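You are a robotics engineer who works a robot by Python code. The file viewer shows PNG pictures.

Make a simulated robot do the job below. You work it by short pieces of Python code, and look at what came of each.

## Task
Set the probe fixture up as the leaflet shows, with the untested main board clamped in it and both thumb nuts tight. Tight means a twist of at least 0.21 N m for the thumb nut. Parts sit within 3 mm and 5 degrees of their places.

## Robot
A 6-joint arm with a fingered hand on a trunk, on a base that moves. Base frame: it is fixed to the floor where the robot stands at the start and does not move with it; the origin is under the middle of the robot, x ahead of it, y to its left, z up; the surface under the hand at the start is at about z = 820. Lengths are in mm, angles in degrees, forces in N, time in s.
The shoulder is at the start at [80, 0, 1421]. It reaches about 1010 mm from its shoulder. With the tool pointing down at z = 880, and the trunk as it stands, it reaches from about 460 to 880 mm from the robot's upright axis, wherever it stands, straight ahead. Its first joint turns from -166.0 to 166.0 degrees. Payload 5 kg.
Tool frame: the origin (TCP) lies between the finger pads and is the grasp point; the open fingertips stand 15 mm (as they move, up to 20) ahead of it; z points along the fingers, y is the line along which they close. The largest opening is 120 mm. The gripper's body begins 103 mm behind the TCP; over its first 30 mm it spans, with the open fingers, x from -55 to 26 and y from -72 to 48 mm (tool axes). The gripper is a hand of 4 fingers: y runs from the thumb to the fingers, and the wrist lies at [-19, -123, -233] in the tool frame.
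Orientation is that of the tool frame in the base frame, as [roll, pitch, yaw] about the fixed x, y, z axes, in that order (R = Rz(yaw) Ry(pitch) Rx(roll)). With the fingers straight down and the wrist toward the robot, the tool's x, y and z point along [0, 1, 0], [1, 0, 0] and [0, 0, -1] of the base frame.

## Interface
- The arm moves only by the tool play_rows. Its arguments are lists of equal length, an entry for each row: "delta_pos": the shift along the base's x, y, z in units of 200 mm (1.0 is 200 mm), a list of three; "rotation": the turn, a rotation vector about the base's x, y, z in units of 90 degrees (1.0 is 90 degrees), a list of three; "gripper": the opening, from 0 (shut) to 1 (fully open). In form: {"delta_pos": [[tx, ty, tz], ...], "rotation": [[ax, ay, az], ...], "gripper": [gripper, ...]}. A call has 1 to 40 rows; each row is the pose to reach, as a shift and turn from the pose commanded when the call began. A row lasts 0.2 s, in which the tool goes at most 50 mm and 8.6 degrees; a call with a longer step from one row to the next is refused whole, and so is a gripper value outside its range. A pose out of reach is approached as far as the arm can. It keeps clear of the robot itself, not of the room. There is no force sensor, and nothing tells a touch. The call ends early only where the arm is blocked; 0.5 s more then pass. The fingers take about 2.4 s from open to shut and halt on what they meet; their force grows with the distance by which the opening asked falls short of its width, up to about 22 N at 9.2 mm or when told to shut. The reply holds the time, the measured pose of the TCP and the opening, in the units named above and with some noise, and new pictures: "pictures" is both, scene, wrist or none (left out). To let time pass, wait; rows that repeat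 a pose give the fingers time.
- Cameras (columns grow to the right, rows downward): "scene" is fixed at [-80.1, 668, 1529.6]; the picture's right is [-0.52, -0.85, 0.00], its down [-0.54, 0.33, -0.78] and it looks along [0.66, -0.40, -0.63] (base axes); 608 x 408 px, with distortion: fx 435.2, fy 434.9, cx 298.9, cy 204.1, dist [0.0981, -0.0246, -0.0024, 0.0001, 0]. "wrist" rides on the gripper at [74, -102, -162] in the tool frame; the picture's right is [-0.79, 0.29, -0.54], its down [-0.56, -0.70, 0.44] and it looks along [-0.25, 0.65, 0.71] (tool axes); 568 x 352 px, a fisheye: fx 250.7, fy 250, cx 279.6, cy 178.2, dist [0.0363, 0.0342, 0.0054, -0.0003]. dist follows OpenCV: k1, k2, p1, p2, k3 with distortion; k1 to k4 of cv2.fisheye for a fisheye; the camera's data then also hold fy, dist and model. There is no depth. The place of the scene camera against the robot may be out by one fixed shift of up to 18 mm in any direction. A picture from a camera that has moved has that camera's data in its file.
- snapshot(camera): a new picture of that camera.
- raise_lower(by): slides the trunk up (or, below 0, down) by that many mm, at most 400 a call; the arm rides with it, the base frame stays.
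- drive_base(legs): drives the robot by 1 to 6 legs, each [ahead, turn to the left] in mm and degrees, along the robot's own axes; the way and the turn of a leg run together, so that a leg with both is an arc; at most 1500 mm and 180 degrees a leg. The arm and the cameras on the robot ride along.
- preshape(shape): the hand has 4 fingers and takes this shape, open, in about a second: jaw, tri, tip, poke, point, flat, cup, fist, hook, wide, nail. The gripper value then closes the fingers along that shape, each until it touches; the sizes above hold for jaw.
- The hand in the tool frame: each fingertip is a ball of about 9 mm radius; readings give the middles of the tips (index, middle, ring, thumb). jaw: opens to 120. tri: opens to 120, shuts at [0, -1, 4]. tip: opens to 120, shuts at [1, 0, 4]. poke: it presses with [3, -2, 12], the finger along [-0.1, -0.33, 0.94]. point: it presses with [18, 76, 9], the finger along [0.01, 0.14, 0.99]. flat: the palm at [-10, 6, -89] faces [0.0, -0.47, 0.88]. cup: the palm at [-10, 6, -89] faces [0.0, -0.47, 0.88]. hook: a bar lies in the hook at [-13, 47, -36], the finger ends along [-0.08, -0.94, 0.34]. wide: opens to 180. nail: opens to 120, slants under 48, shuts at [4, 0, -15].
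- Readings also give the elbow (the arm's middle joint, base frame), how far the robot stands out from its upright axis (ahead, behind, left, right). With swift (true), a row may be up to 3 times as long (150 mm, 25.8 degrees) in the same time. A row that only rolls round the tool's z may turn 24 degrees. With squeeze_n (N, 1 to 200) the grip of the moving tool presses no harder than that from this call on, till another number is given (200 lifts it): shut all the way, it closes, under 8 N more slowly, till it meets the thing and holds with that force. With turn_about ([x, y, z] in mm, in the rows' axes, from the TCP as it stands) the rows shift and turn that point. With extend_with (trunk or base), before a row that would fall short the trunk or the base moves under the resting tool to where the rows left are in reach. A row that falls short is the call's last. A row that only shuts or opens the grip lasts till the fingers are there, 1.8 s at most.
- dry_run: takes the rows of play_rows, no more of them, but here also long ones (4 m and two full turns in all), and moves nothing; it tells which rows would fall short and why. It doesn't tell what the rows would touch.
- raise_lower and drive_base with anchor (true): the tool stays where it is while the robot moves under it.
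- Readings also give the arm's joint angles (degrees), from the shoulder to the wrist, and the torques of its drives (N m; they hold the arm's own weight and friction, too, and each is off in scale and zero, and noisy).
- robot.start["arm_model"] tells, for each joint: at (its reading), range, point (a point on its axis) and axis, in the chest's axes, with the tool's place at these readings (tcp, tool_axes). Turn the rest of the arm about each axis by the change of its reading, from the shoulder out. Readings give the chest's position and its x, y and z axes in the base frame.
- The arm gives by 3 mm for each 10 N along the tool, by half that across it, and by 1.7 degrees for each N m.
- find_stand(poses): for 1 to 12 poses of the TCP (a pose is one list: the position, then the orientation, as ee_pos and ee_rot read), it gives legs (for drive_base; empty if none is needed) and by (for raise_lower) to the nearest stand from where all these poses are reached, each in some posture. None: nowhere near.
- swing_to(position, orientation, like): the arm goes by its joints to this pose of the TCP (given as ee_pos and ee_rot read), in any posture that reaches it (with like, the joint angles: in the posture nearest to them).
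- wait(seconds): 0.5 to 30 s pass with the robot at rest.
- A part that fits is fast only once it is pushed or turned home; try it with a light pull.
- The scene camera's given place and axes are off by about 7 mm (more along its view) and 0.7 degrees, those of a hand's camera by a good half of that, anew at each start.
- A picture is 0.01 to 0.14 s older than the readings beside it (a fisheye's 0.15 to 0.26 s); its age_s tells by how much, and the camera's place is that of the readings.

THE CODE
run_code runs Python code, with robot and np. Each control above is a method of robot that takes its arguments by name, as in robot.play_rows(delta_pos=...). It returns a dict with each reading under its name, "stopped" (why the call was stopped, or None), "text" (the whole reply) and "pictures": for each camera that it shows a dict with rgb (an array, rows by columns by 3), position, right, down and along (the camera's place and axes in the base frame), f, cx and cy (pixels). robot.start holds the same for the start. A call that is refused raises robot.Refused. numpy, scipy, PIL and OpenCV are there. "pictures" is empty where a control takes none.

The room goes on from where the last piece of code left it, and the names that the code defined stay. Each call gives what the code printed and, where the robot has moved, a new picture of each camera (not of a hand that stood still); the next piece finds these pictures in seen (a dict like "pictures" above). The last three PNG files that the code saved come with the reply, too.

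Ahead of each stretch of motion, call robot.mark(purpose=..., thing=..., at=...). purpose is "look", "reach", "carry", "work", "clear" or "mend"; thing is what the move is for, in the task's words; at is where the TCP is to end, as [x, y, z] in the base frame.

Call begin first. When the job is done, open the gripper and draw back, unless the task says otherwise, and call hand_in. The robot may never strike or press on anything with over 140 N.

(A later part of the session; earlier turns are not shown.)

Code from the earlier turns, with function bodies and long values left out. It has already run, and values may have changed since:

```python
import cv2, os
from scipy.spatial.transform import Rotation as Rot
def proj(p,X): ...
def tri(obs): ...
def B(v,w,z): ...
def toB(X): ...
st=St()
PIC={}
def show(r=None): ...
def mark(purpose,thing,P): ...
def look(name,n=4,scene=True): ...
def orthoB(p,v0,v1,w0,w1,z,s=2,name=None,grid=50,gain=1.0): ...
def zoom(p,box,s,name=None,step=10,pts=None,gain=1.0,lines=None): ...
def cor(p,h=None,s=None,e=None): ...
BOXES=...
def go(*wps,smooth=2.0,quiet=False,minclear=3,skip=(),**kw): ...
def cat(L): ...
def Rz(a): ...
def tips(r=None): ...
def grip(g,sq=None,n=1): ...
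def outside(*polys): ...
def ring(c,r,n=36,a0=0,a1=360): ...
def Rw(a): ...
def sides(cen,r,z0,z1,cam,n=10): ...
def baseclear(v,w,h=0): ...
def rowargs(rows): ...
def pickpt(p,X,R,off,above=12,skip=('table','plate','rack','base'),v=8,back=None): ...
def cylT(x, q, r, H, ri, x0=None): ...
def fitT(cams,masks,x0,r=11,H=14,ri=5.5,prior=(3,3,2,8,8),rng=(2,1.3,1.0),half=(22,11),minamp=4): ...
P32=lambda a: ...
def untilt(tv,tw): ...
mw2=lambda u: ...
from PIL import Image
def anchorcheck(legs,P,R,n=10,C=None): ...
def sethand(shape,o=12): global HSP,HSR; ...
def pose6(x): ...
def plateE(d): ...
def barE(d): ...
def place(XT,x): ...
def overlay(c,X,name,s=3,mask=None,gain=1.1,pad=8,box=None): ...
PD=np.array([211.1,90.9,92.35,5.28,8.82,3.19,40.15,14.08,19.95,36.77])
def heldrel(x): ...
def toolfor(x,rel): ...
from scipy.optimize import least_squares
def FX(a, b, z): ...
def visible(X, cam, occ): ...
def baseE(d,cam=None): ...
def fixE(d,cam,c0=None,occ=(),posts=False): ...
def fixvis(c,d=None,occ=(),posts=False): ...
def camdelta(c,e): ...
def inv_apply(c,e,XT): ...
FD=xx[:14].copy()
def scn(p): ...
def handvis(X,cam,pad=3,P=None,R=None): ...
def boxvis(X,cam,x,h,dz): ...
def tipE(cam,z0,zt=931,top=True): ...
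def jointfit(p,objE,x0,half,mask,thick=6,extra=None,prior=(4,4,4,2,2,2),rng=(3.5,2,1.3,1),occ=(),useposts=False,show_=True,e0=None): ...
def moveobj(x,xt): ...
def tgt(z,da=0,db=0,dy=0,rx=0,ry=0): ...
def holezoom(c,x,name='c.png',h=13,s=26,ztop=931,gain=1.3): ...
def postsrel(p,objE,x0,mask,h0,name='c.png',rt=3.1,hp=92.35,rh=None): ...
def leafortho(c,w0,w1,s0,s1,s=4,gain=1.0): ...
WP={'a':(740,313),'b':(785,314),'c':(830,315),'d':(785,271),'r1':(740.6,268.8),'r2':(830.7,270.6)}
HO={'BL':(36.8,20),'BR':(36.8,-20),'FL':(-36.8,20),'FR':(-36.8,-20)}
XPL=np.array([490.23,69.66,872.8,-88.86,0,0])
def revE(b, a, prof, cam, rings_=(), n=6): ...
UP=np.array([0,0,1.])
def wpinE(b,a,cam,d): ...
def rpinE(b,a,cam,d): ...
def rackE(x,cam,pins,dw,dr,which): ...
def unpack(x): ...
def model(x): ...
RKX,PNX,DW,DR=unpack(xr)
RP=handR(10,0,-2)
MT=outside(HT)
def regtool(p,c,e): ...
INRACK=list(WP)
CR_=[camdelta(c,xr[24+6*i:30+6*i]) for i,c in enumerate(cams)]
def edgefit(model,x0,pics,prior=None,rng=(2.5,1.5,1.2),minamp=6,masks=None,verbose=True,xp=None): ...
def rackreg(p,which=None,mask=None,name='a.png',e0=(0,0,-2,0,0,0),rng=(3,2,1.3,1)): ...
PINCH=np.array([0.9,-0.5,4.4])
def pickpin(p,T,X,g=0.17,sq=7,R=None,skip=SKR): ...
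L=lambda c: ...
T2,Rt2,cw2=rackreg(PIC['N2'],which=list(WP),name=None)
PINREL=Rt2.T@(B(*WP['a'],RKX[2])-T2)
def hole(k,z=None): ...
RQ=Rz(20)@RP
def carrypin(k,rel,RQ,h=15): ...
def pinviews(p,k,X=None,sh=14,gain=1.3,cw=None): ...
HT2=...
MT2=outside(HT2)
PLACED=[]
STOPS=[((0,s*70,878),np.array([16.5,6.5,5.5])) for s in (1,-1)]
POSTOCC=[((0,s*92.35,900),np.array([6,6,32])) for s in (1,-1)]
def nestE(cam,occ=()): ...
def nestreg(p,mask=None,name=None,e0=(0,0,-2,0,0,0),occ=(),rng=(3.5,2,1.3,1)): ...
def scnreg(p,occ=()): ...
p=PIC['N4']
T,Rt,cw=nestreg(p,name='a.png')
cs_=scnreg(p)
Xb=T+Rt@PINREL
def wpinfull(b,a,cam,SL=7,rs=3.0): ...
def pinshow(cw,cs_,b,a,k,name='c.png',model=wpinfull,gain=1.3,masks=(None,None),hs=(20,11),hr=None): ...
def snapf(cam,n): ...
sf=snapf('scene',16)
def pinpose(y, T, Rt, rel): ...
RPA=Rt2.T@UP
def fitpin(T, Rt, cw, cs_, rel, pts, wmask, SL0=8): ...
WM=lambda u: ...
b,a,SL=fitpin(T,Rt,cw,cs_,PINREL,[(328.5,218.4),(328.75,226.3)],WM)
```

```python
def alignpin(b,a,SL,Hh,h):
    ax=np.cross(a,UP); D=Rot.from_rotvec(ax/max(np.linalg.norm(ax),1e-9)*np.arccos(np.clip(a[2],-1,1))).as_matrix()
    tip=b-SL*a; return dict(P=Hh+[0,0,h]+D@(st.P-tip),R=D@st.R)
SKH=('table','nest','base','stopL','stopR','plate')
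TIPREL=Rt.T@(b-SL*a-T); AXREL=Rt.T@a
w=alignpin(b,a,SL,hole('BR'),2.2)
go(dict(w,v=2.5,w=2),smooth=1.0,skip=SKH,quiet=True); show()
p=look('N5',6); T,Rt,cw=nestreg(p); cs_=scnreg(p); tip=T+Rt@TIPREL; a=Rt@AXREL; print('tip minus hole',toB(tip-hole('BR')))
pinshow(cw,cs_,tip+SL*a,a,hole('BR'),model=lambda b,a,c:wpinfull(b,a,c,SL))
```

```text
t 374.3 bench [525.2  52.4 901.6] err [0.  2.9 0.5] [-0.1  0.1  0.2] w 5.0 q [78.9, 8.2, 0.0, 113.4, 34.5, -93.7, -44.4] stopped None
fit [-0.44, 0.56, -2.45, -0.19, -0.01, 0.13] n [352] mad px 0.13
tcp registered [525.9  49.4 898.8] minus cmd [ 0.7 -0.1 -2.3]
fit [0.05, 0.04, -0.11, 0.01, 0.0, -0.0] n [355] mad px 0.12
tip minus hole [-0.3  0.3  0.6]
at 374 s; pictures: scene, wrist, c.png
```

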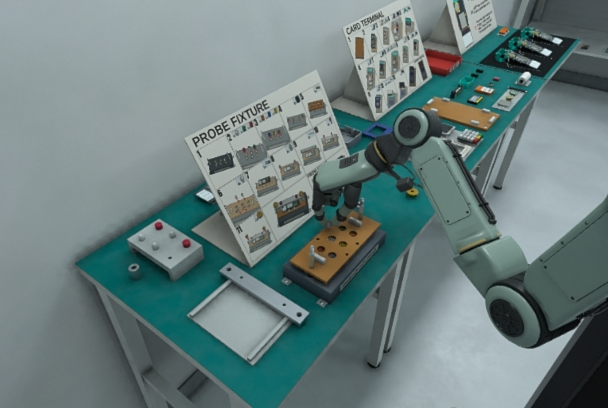

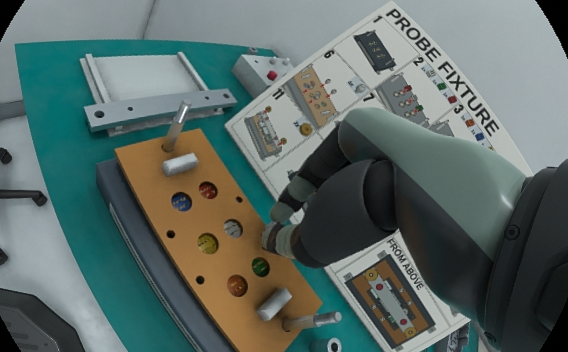

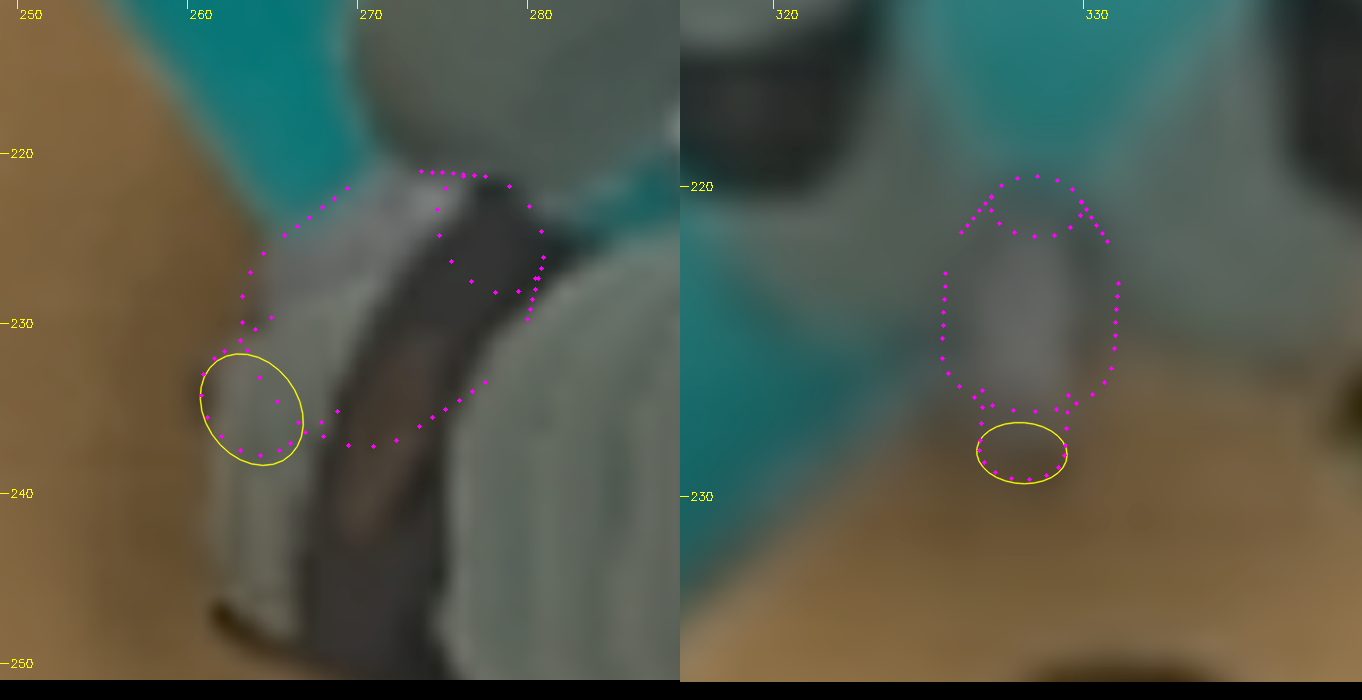

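```python
P0=st.P.copy()+B(0.2,-0.2,0)
go(dict(P=P0+[0,0,-0.3],v=1),dict(P=P0+[0,0,-5],v=2),smooth=1.0,skip=SKH,quiet=True); show(); print(st.r['joint torques']); tips()
p=look('N6',6); T,Rt,cw=nestreg(p); cs_=scnreg(p); tip=T+Rt@TIPREL; a=Rt@AXREL; print('tip minus hole',toB(tip-hole('BR')))
pinshow(cw,cs_,tip+SL*a,a,hole('BR'),model=lambda b,a,c:wpinfull(b,a,c,SL))
```

```text
t 375.4 bench [525.9  49.5 895.9] err [ 0.5  0.2 -0.2] [-0.1  0.1  0.2] w 5.0 q [78.9, 8.0, 0.0, 112.8, 34.5, -93.0, -44.9] stopped None
[1.3, 14.66, 0.77, 8.54, 0.95, 1.17, -0.12]
tips [ 1.9 13.9  5.2] [ -0.2 -12.1   4. ] mid [0.8 0.9 4.6] gap 8.1 width 5.0
fit [0.52, 0.86, -1.66, -0.07, -0.11, 0.17] n [352] mad px 0.13
tcp registered [526.7  49.4 894.4] minus cmd [ 1.3  0.1 -1.7]
fit [0.04, 0.04, -0.1, 0.01, 0.0, -0.0] n [353] mad px 0.12
tip minus hole [ 0.6  0.3 -3.8]
at 375 s; pictures: scene, wrist, c.png
```

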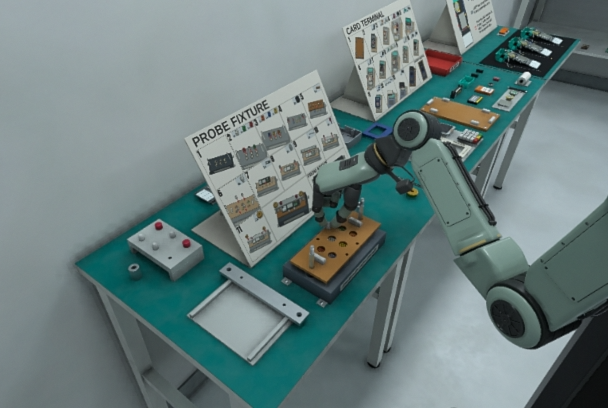

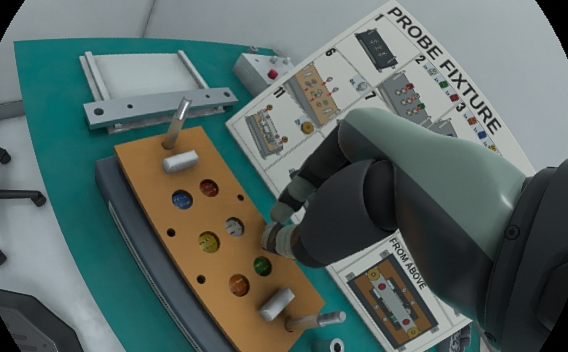

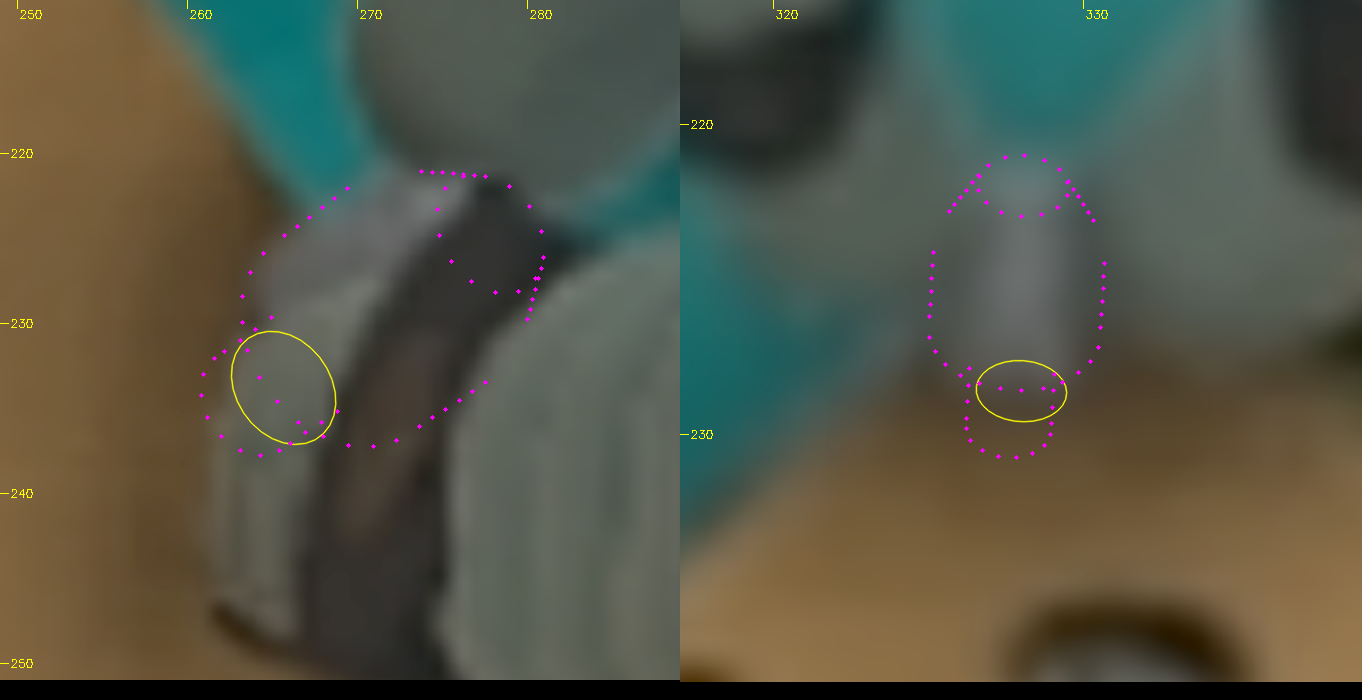

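```python
go(dict(P=st.P+B(-0.3,-0.15,-5.6),v=2.5),smooth=1.0,skip=SKH,quiet=True); show(); print(st.r['joint torques']); tips()
Pu=st.P+B(4,14,48)
mark('clear','white locating pin',Pu)
grip(0.19)
go(dict(P=st.P+[0,0,22],v=12),dict(P=Pu,v=22),smooth=1.5,skip=SKH,quiet=True); show()
p=look('N7',6); PLACED.append('BR'); T,Rt,cw=nestreg(p,mask=MT); cs_=scnreg(p)
pinshow(cw,cs_,hole('BR'),UP,hole('BR'),model=lambda b,a,c:wpinE(b,a,c,DW))
```

```text
t 376.5 bench [524.2  49.9 890.2] err [-0.9  0.8 -0.3] [-0.1  0.1  0.2] w 5.0 q [78.9, 7.7, 0.0, 112.3, 34.4, -92.4, -45.4] stopped None
[1.17, 13.69, 0.57, 8.14, 0.68, 0.82, -0.05]
tips [ 1.9 13.9  5.2] [ -0.2 -12.1   4. ] mid [0.8 0.9 4.6] gap 8.1 width 5.0
t 378.0 bench [524.3  50.2 890.6] err [-0.8  1.1  0.1] [-0.1  0.1  0.1] w 29.6 q [78.9, 7.7, 0.0, 112.3, 34.4, -92.4, -45.3] stopped None
t 379.6 bench [528.9  64.5 940. ] err [-0.2  1.4  1.5] [-0.2  0.   0.1] w 24.9 q [76.9, 10.6, 0.0, 117.5, 33.8, -98.1, -39.4] stopped None
fit [-0.31, -1.55, -6.31, -0.01, -0.03, 0.15] n [341] mad px 0.13
tcp registered [529.6  62.  933.7] minus cmd [ 0.5 -1.1 -4.8]
fit [0.1, 0.12, -0.17, 0.01, 0.0, -0.0] n [375] mad px 0.13
at 380 s; pictures: scene, wrist, c.png
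```

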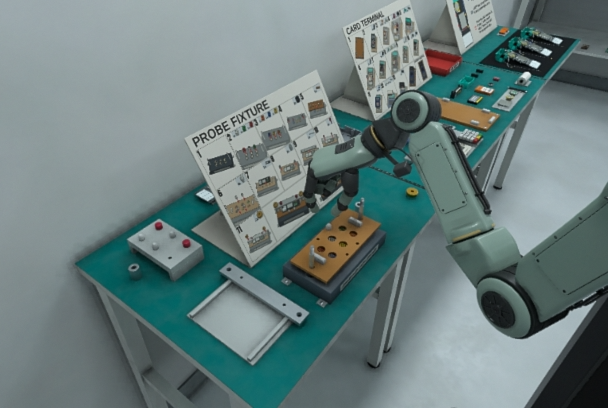

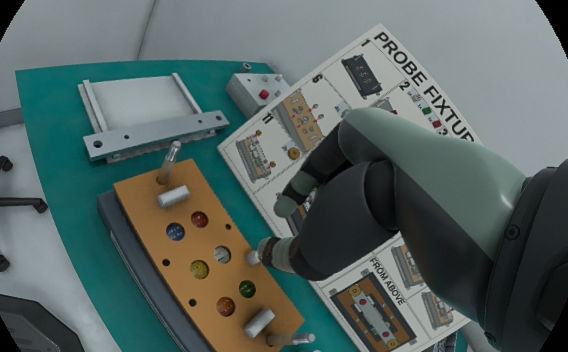

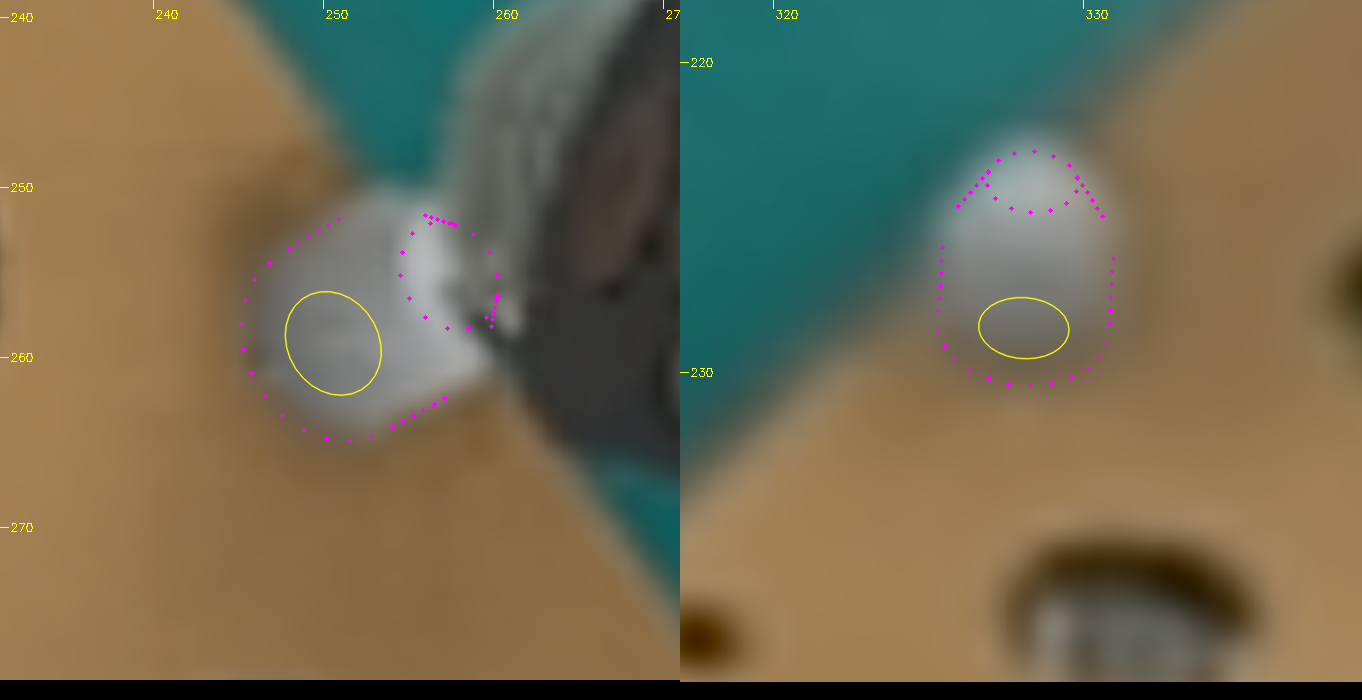

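```python
for i in range(3):
    r=robot.snapshot(camera='wrist'); q=r['pictures']['wrist']; print(r.get('time_s'),q.get('age_s'),np.abs(q['rgb'].astype(float)-PIC['N7']['rgb']).mean().round(2))
p=look('N7b',6); T,Rt,cw=nestreg(p,mask=MT)
print(PIC['N7'].get('age_s'),PIC['N7b'].get('age_s'))
```

```text
None 0.228 6.2
None 0.228 9.02
None 0.228 0.63
fit [-0.23, -1.53, -6.3, -0.02, -0.01, 0.15] n [343] mad px 0.13
tcp registered [529.6  62.  933.6] minus cmd [ 0.5 -1.1 -4.9]
0.228 0.228
at 380 s; pictures: none, as the robot has not moved
```

```python
def settle():
    st.r=robot.wait(seconds=0.5)
settle(); show()
p=look('N7c',6); T,Rt,cw=nestreg(p,mask=MT)
```

```text
t 380.1 bench [528.7  64.3 939.6] err [-0.4  1.1  1.1] [-0.1  0.1  0.1] w 24.9 q [77.0, 10.5, 0.0, 117.4, 33.9, -98.1, -39.5] stopped None
fit [0.13, 0.06, -2.78, 0.01, -0.05, 0.15] n [344] mad px 0.12
tcp registered [530.3  63.2 936.8] minus cmd [ 1.2  0.1 -1.7]
at 380 s; pictures: scene, wrist
```

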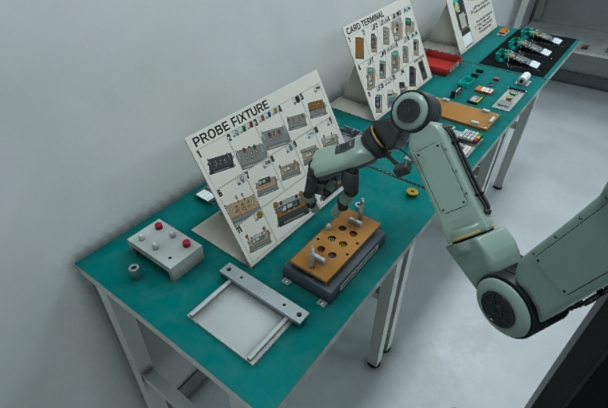

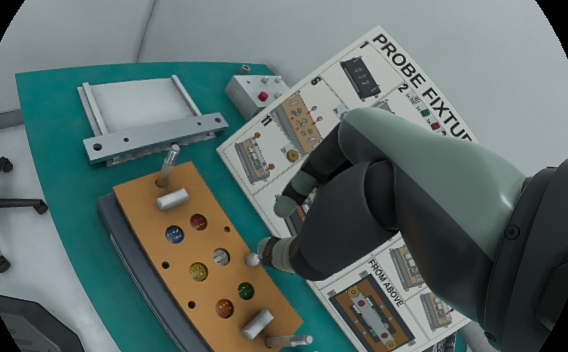

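```python
def addpin(k):
    X=toB(hole(k)); BOXES['wp'+k]=([X[0]-5,X[1]-5,872],[X[0]+5,X[1]+5,888.5])
addpin('BR')
BIAS=B(0,0.8,-2.0)
def reachpin(k,R,g=0.19,via=None):
    sethand('tip',26)
    G=B(*WP[k],RKX[2]+11.4)-R@PINCH-BIAS
    mark('reach','white locating pin',G)
    w=[dict(P=B(565,215,972),R=Rz(12)@RP,g=g),dict(P=B(665,305,950),R=R)] if via is None else via
    w+=[dict(P=G+B(-12,0,48),R=R,v=36),dict(P=G+[0,0,19],v=16)]
    go(*w,smooth=2.5,skip=('table',),quiet=False); settle()
reachpin('b',RP)
p=look('N8',5); T,Rt,cw=rackreg(p)
```

```text
rows 15 ik err 0 joint margin 17.3 max dq 8.9 q end [ 40.8  40.    0.   62.9  -1.8 -63.9   2.8] 
  near: {'rack': (19.8, 19, 14), 'pin1': (12.7, 19, 14), 'pin2': (15.0, 20, 14), 'pin3': (32.0, 19, 14), 'pin4': (31.4, 19, 14)}
t 383.5 bench [785.4 313.8 895.4] err [-0.2  0.8 -0.2] [-0.2  0.1  0.1] w 24.9 q [40.6, 40.0, 0.0, 63.0, -2.1, -64.1, 2.9] stopped None
fit [-1.54, 1.23, -1.11, -0.13, 0.1, -0.03] n [217] mad px 0.17
tcp registered [786.  313.5 894.4] minus cmd [ 0.4  0.4 -1.3]
at 384 s; pictures: scene, wrist, a.png
```

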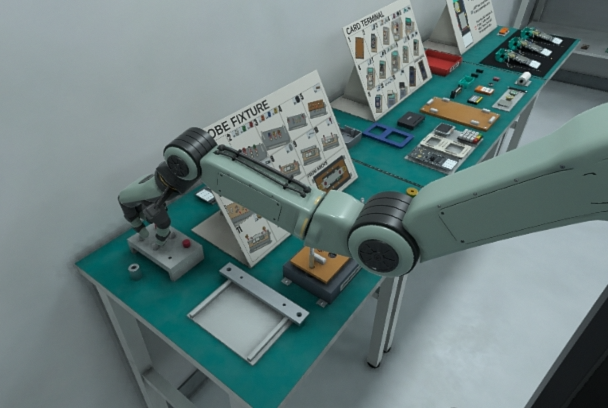

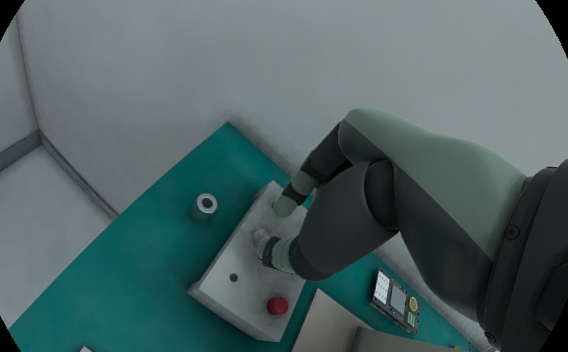

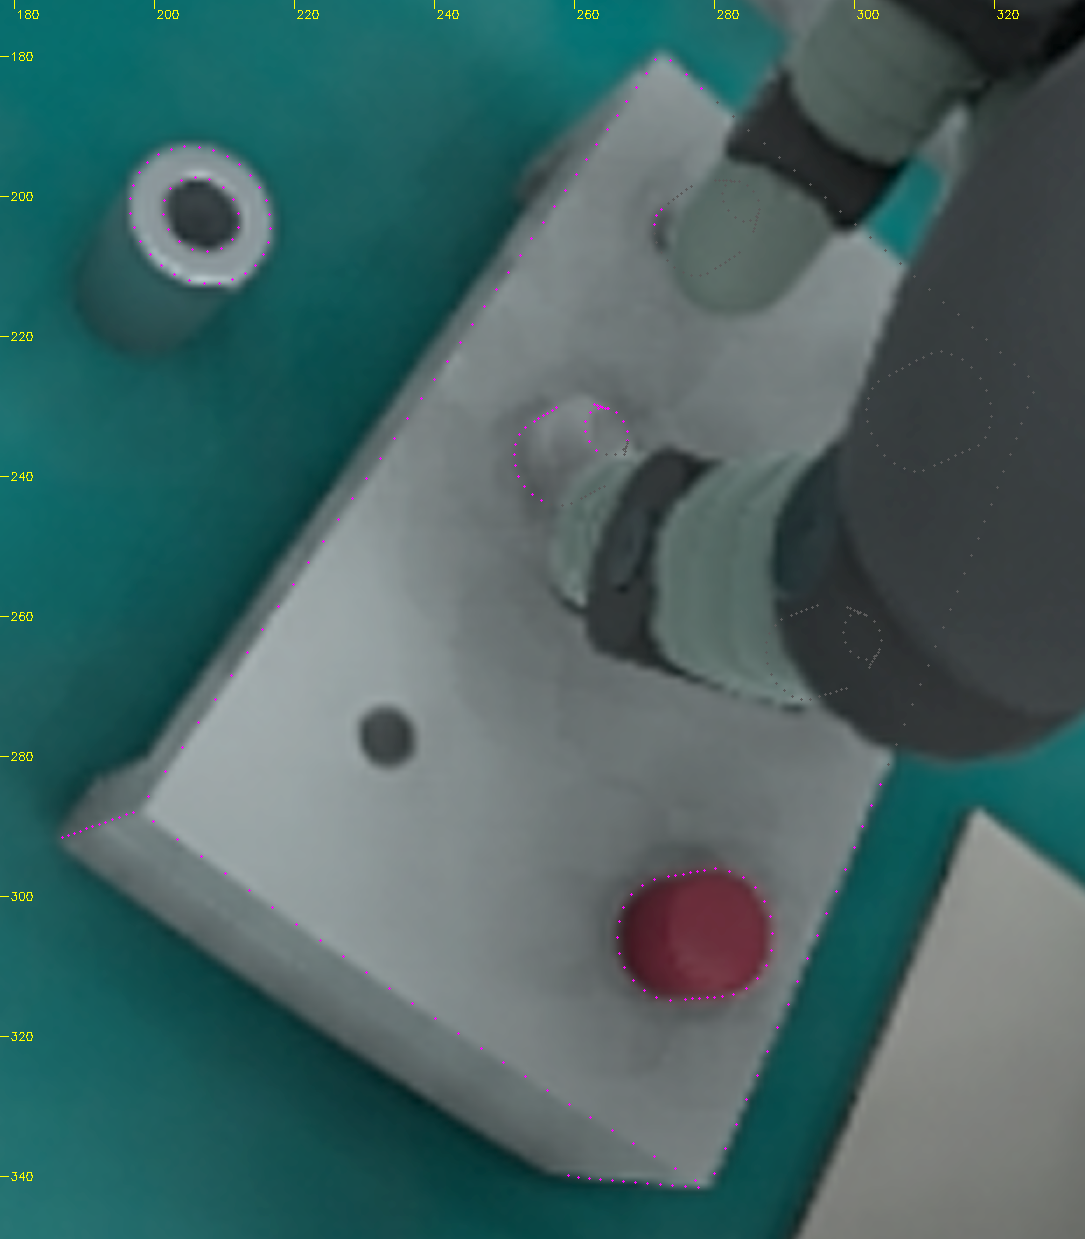

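```python
PINCH=np.array([0.7,0.5,4.4])
def fetchpin(k,hk,p,T,RQ,nm,via=None):
    pickpin(p,T,B(*WP[k],RKX[2]+10.1))
    p=look(nm+'g',4,scene=False); T2,Rt2,cw2=rackreg(p,name=None)
    rel=Rt2.T@(B(*WP[k],RKX[2])-T2); print('head base in tool',rel)
    global RPA; RPA=Rt2.T@UP
    INRACK.remove(k); BOXES.pop('pin%d'%list(WP).index(k),None); sethand('tip',12)
    G=hole(hk)+[0,0,16.5]-RQ@rel-B(1.2,0.1,-1.7)
    mark('carry','white locating pin',G-[0,0,16.5])
    P0=st.P.copy()
    w=[dict(P=P0+[0,0,16],v=7),dict(P=P0+[0,0,42],v=18)]+(via or [dict(P=B(665,300,948),v=36),dict(P=B(565,215,968),R=Rz(-8)@RQ)])+[dict(P=G+B(6,14,58),R=RQ,v=36),dict(P=G+[0,0,12],v=22),dict(P=G,v=10)]
    go(*w,smooth=2.0,skip=('table','rack'),quiet=False); settle(); tips()
    p=look(nm,8); T,Rt,cw=nestreg(p); cs_=scnreg(p); Xb=T+Rt@rel; print('head base minus hole',toB(Xb-hole(hk)))
    pinshow(cw,cs_,Xb,Rt@RPA,hole(hk),model=lambda b,a,c:wpinfull(b,a,c,9.5))
    u=proj(cs_,[Xb+13.9*(Rt@RPA),Xb,Xb-9.5*(Rt@RPA),hole(hk)]); print(u.round(2).tolist())
    a=snapf('scene',12)['f32']; x0,y0=u[1].round().astype(int); print('   ',np.arange(x0-6,x0+7))
    for y in range(y0-8,y0+9): print(y,(a[y,x0-6:x0+7].mean(-1)).round().astype(int),(a[y,x0-6:x0+7,0]-a[y,x0-6:x0+7,2]).round().astype(int))
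    return rel,T,Rt,cw,cs_
rel,T,Rt,cw,cs_=fetchpin('b','BL',PIC['N8'],T,RQ,'N9')
```

```text
t 385.3 bench [784.3 314.6 876.4] err [0.2 1.2 1.8] [-0.1  0.1 -0. ] w 21.7 q [40.6, 39.6, 0.0, 60.4, -2.2, -61.0, 3.1] stopped None
[1.2, 28.26, 0.7, 9.04, -0.19, 1.06, -0.09]
tips [ 2.3 19.5  5.6] [ -0.5 -18.8   2.5] mid [0.9 0.3 4. ] gap 20.5 width 21.7
t 386.8 bench [784.  314.5 876.6] err [-0.2  1.1  2. ] [-0.1  0.1 -0. ] w 7.6 q [40.6, 39.6, 0.0, 60.4, -2.2, -61.1, 3.1] stopped None
tips [ 2.8 11.9  5. ] [ -0.4 -14.1   3.5] mid [ 1.2 -1.1  4.2] gap 8.2 width 7.6
fit [0.22, 1.66, -0.45, -0.05, 0.07, -0.07] n [201] mad px 0.16
tcp registered [785.1 314.2 874.2] minus cmd [ 0.9  0.8 -0.4]
head base in tool [ 0.5 -0.4 15.4]
rows 20 ik err 0 joint margin 13.2 max dq 9.2 q end [ 71.8   8.1   0.  116.2  28.2 -95.3 -38.3] 
  near: {'pin2': (11.9, 22, 0), 'pin3': (28.7, 19, 0), 'pin4': (28.2, 21, 0), 'nest': (17.3, 19, 19), 'wpBR': (20.9, 19, 19)}
t 391.3 bench [525.2  92.  906.3] err [-0.3  2.2 -0.1] [ 0.  -0.2  0. ] w 0.0 q [71.7, 8.0, 0.0, 116.4, 28.2, -95.1, -38.4] stopped None
tips [2.8 4.  4.5] [  0.2 -11.1   4. ] mid [ 1.5 -3.5  4.2] gap -2.7 width 0.0
fit [0.09, 0.68, -2.49, 0.1, -0.02, 0.12] n [297] mad px 0.12
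tcp registered [526.4  90.1 904. ] minus cmd [ 0.8  0.4 -2.4]
fit [0.11, 0.13, -0.18, 0.01, 0.0, -0.0] n [360] mad px 0.13
head base minus hole [-0.3  0.3 15.8]
[[317.99, 228.44], [317.73, 233.29], [317.56, 236.55], [317.47, 238.58]]
    [312 313 314 315 316 317 318 319 320 321 322 323 324]
225 [42 50 48 33 27 19 14 33 63 57 45 45 30] [ -4  -3  -2  -2  -2  -3  -8 -16 -23 -21 -13  -7  -3]
226 [27 30 28 24 24 23 17 36 54 48 46 49 32] [ -4  -1   0   0   0  -2  -4  -9 -12 -11  -8  -5  -2]
227 [26 29 30 29 26 24 24 40 47 44 48 54 38] [-7 -1  1  1  0  0 -2 -5 -6 -6 -5 -4 -2]
228 [27 27 28 27 25 25 35 42 44 45 53 57 55] [-13  -2   1   1   1   0  -2  -3  -4  -5  -4  -4  -2]
229 [45 34 31 27 29 36 46 42 42 47 55 59 62] [-19  -5  -1   0   0   0  -1  -2  -3  -4  -4  -3  -2]
230 [63 60 58 54 56 58 53 43 41 51 59 61 63] [-24  -8  -2  -1  -1   0  -1  -1  -2  -3  -3  -3  -2]
231 [61 70 69 66 65 62 54 43 41 52 61 64 65] [-29 -12  -5  -2  -1   0   1   2   2   0  -1  -1   0]
232 [55 65 66 63 63 60 54 49 50 53 60 64 65] [-38 -21 -11  -6  -2   3   7  11  10   8   4   3   3]
233 [55 62 62 63 62 60 60 65 67 59 59 62 63] [-49 -35 -24 -13  -2   8  18  25  25  21  16  14  14]
234 [54 55 55 60 61 66 71 74 74 71 69 69 70] [-59 -48 -34 -17   1  18  31  39  40  37  32  30  30]
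235 [53 52 57 64 65 75 74 74 74 74 73 73 74] [-60 -49 -32 -10  13  31  42  48  49  48  46  45  45]
236 [52 56 60 59 73 78 73 73 73 73 72 73 72] [-52 -37 -15  10  29  42  48  51  53  53  52  53  53]
237 [53 56 61 73 76 71 69 73 73 72 72 75 74] [-35 -14  10  29  41  45  46  49  53  54  55  55  56]
238 [57 67 75 76 59 30 29 57 72 72 74 76 75] [-11  13  32  43  45  42  42  46  52  55  57  57  57]
239 [65 78 75 73 54 24 21 48 71 73 75 76 77] [15 36 48 52 48 44 41 48 53 57 58 59 59]
240 [78 80 75 75 74 72 69 73 75 75 76 78 79] [38 51 56 57 54 52 51 54 57 59 60 61 62]
241 [81 78 75 75 76 78 78 77 76 78 80 82 83] [54 59 60 60 60 59 59 60 61 62 62 63 64]
at 396 s; pictures: scene, wrist, c.png
```

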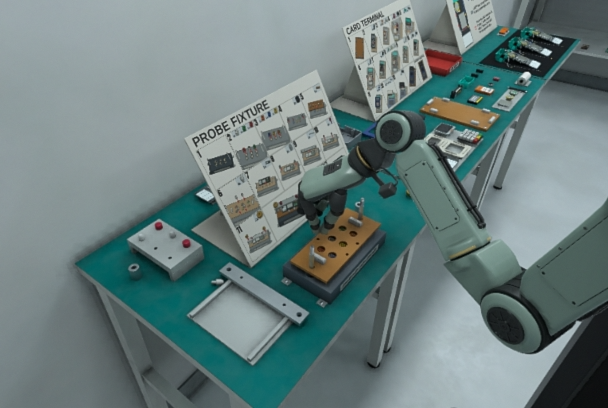

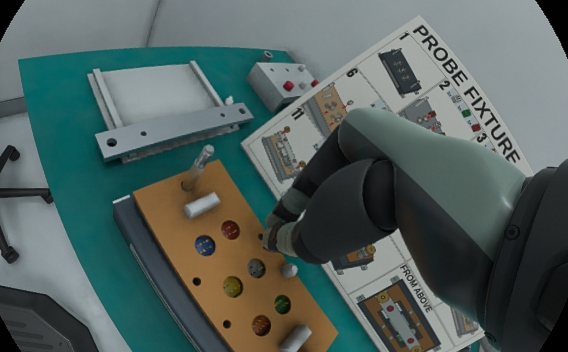

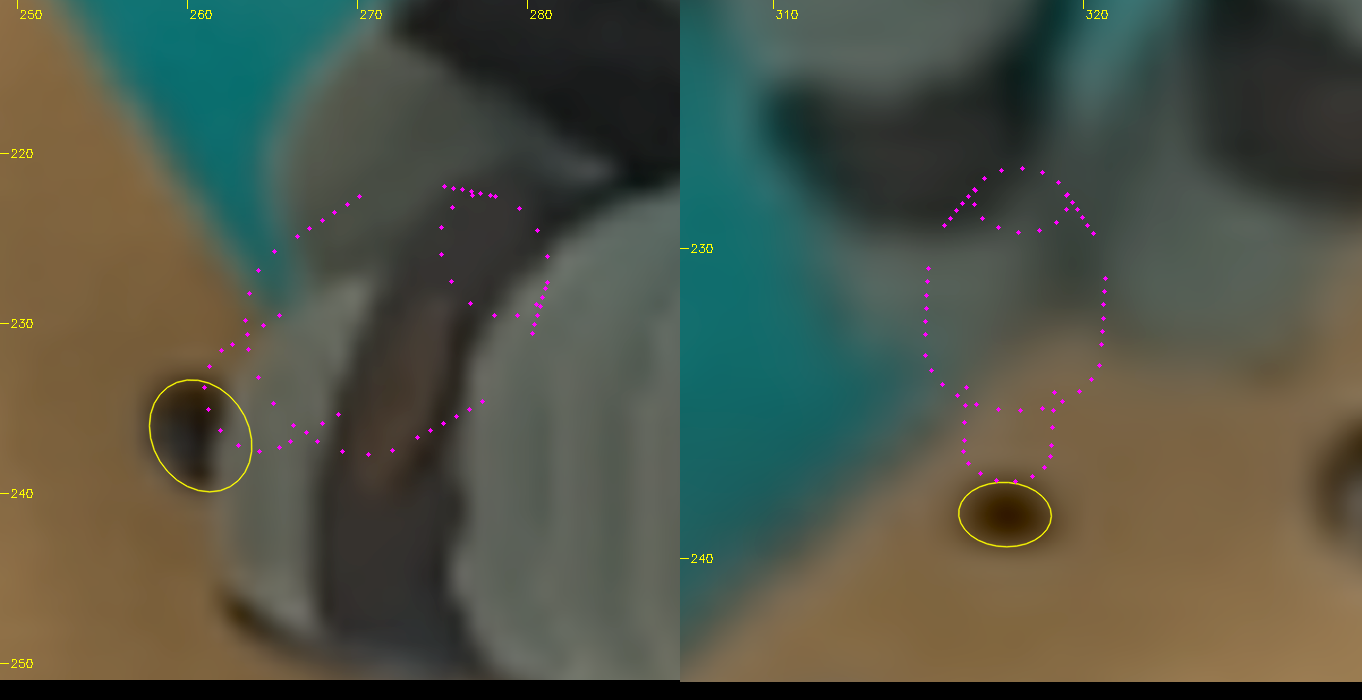

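```python
p=PIC['N9']; s=scn(p)
zoom(s,(195,260,245,305),20,'a.png',gain=1.2)
zoom(cw,(205,80,260,125),20,'b.png',gain=1.2)
X,res=tri([(s,(218,282)),(cw,(229.5,100.5))]); print(toB(X),res)
Image.fromarray(np.hstack([zoom(cor(PIC[k]),(245,195,305,265),11,gain=1.5) for k in ('N2','N9g')])).save('c.png')
```

```text
[638.  280.5 827.4] [[-0.4, -0.7], [-1.0, 0.4]]
at 396 s; pictures: a.png, b.png, c.png
```

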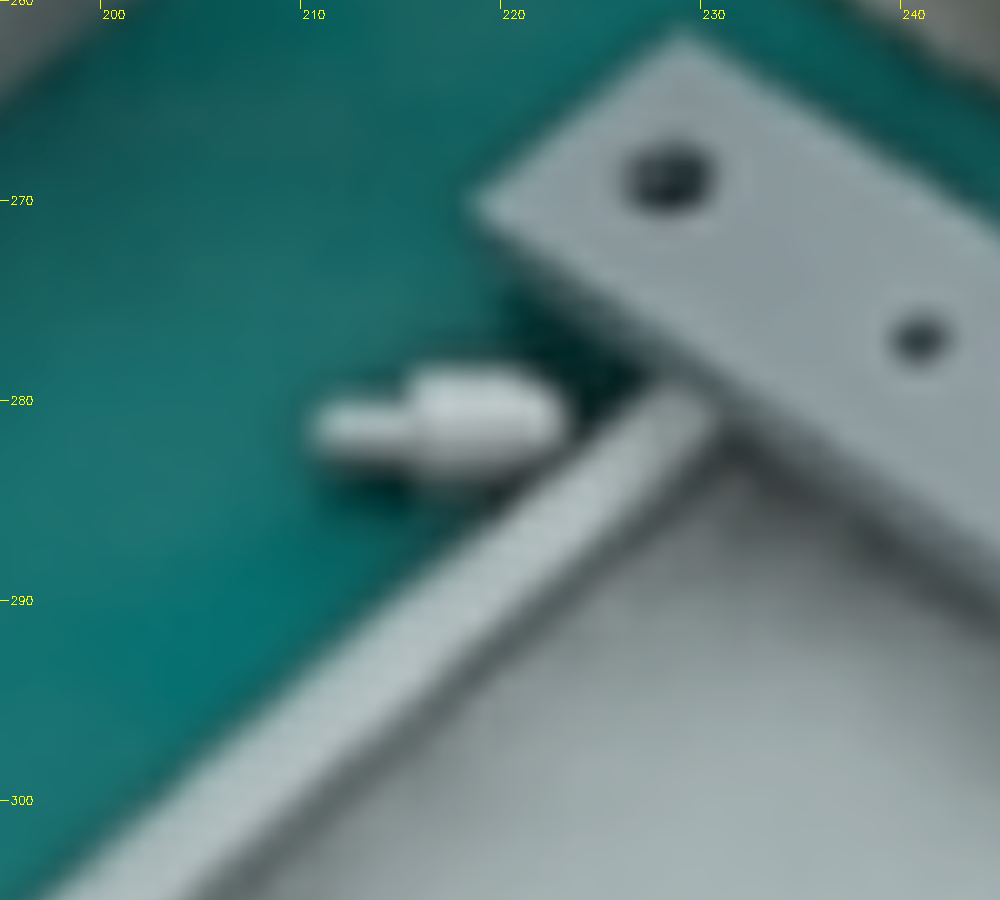

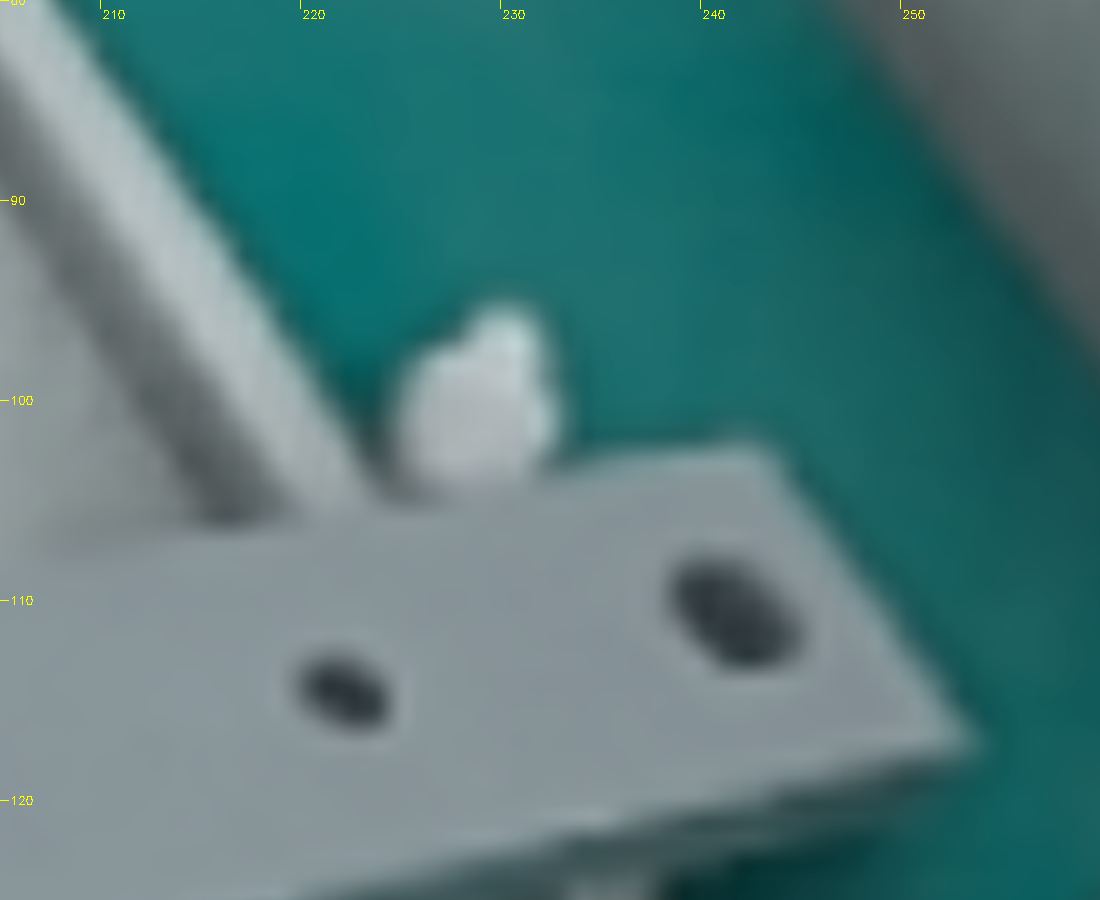

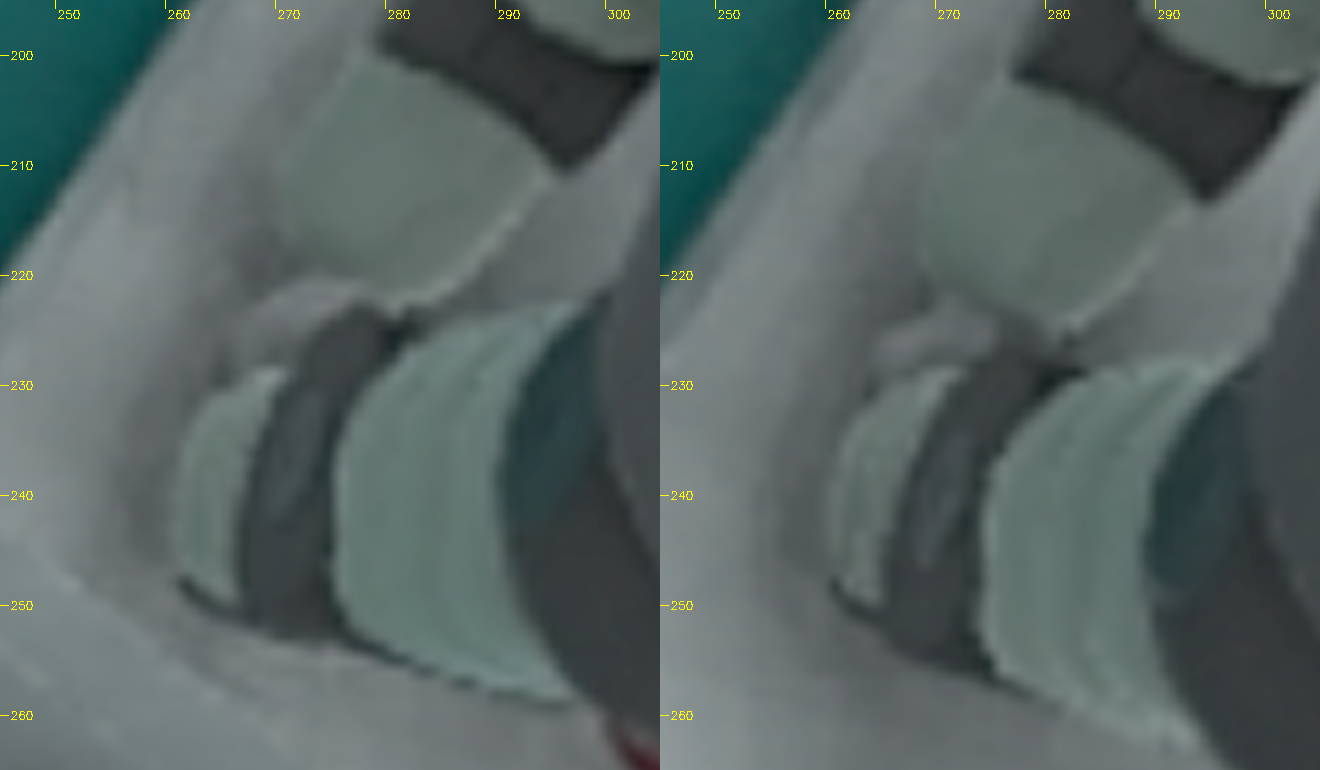

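```python
p=PIC['N9']; s=scn(p); T,Rt,cw=nestreg(p)
def lyE(x,cam):
    a=B(np.cos(np.radians(x[3]))*np.cos(np.radians(x[4])),np.sin(np.radians(x[3]))*np.cos(np.radians(x[4])),np.sin(np.radians(x[4]))); b=B(*x[:3]); SL,rs=x[5:7]
    front=(cam-b)@a>0
    E=[revE(b,a,[(0,6),(8,6),(13.9,3.15)],cam,[(13.9,3.15,95,265,8)] if front else [(13.9,3.15,-85,85,8)],n=8),revE(b,a,[(-SL+1,rs),(-2,rs)],cam,[(-SL,rs-.7,-80,80,6)] if front else [(-SL,rs-.7,100,260,6)],n=8)]
    return cat(E)
xl=edgefit(lambda x:[lyE(x,s['position']),lyE(x,cw['position'])],[640,283,825.2,220,0,10,3],[s,cw],[4,4,.5,15,3,2,.3],rng=(3,2,1.2,1),masks=[None,lambda u:u[:,1]<103],minamp=6)
ims=[overlay(c,lyE(xl,c['position'])[0],None,28,box=bx) for c,bx in ((s,(205,270,230,295)),(cw,(217,88,242,113)))]
Image.fromarray(np.hstack(ims)).save('a.png')
ims=[orthoB(s,590,690,235,335,z,5,None,grid=10,gain=1.3) for z in (821,830.6,838.6)]
Image.fromarray(np.hstack(ims)).save('b.png')
c7=nestreg(PIC['N7c'],mask=MT)[2]; c11=camdelta(cor(PIC['P11']),np.array([0,0,-3,0,0,0.]))
ims=[orthoB(c,590,690,235,335,830.6,5,None,grid=10,gain=1.3) for c in (c7,cw,CR_[1])]
Image.fromarray(np.hstack(ims)).save('c.png')
```

```text
fit [0.09, 0.68, -2.49, 0.1, -0.02, 0.12] n [297] mad px 0.12
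tcp registered [526.4  90.1 904. ] minus cmd [ 0.8  0.4 -2.4]
fit [640.29, 281.33, 824.91, 224.01, -4.6, 11.15, 3.03] n [47, 18] mad px 0.2
fit [0.13, 0.06, -2.78, 0.01, -0.05, 0.15] n [344] mad px 0.12
tcp registered [530.3  63.2 936.8] minus cmd [ 1.2  0.1 -1.7]
at 396 s; pictures: a.png, b.png, c.png
```

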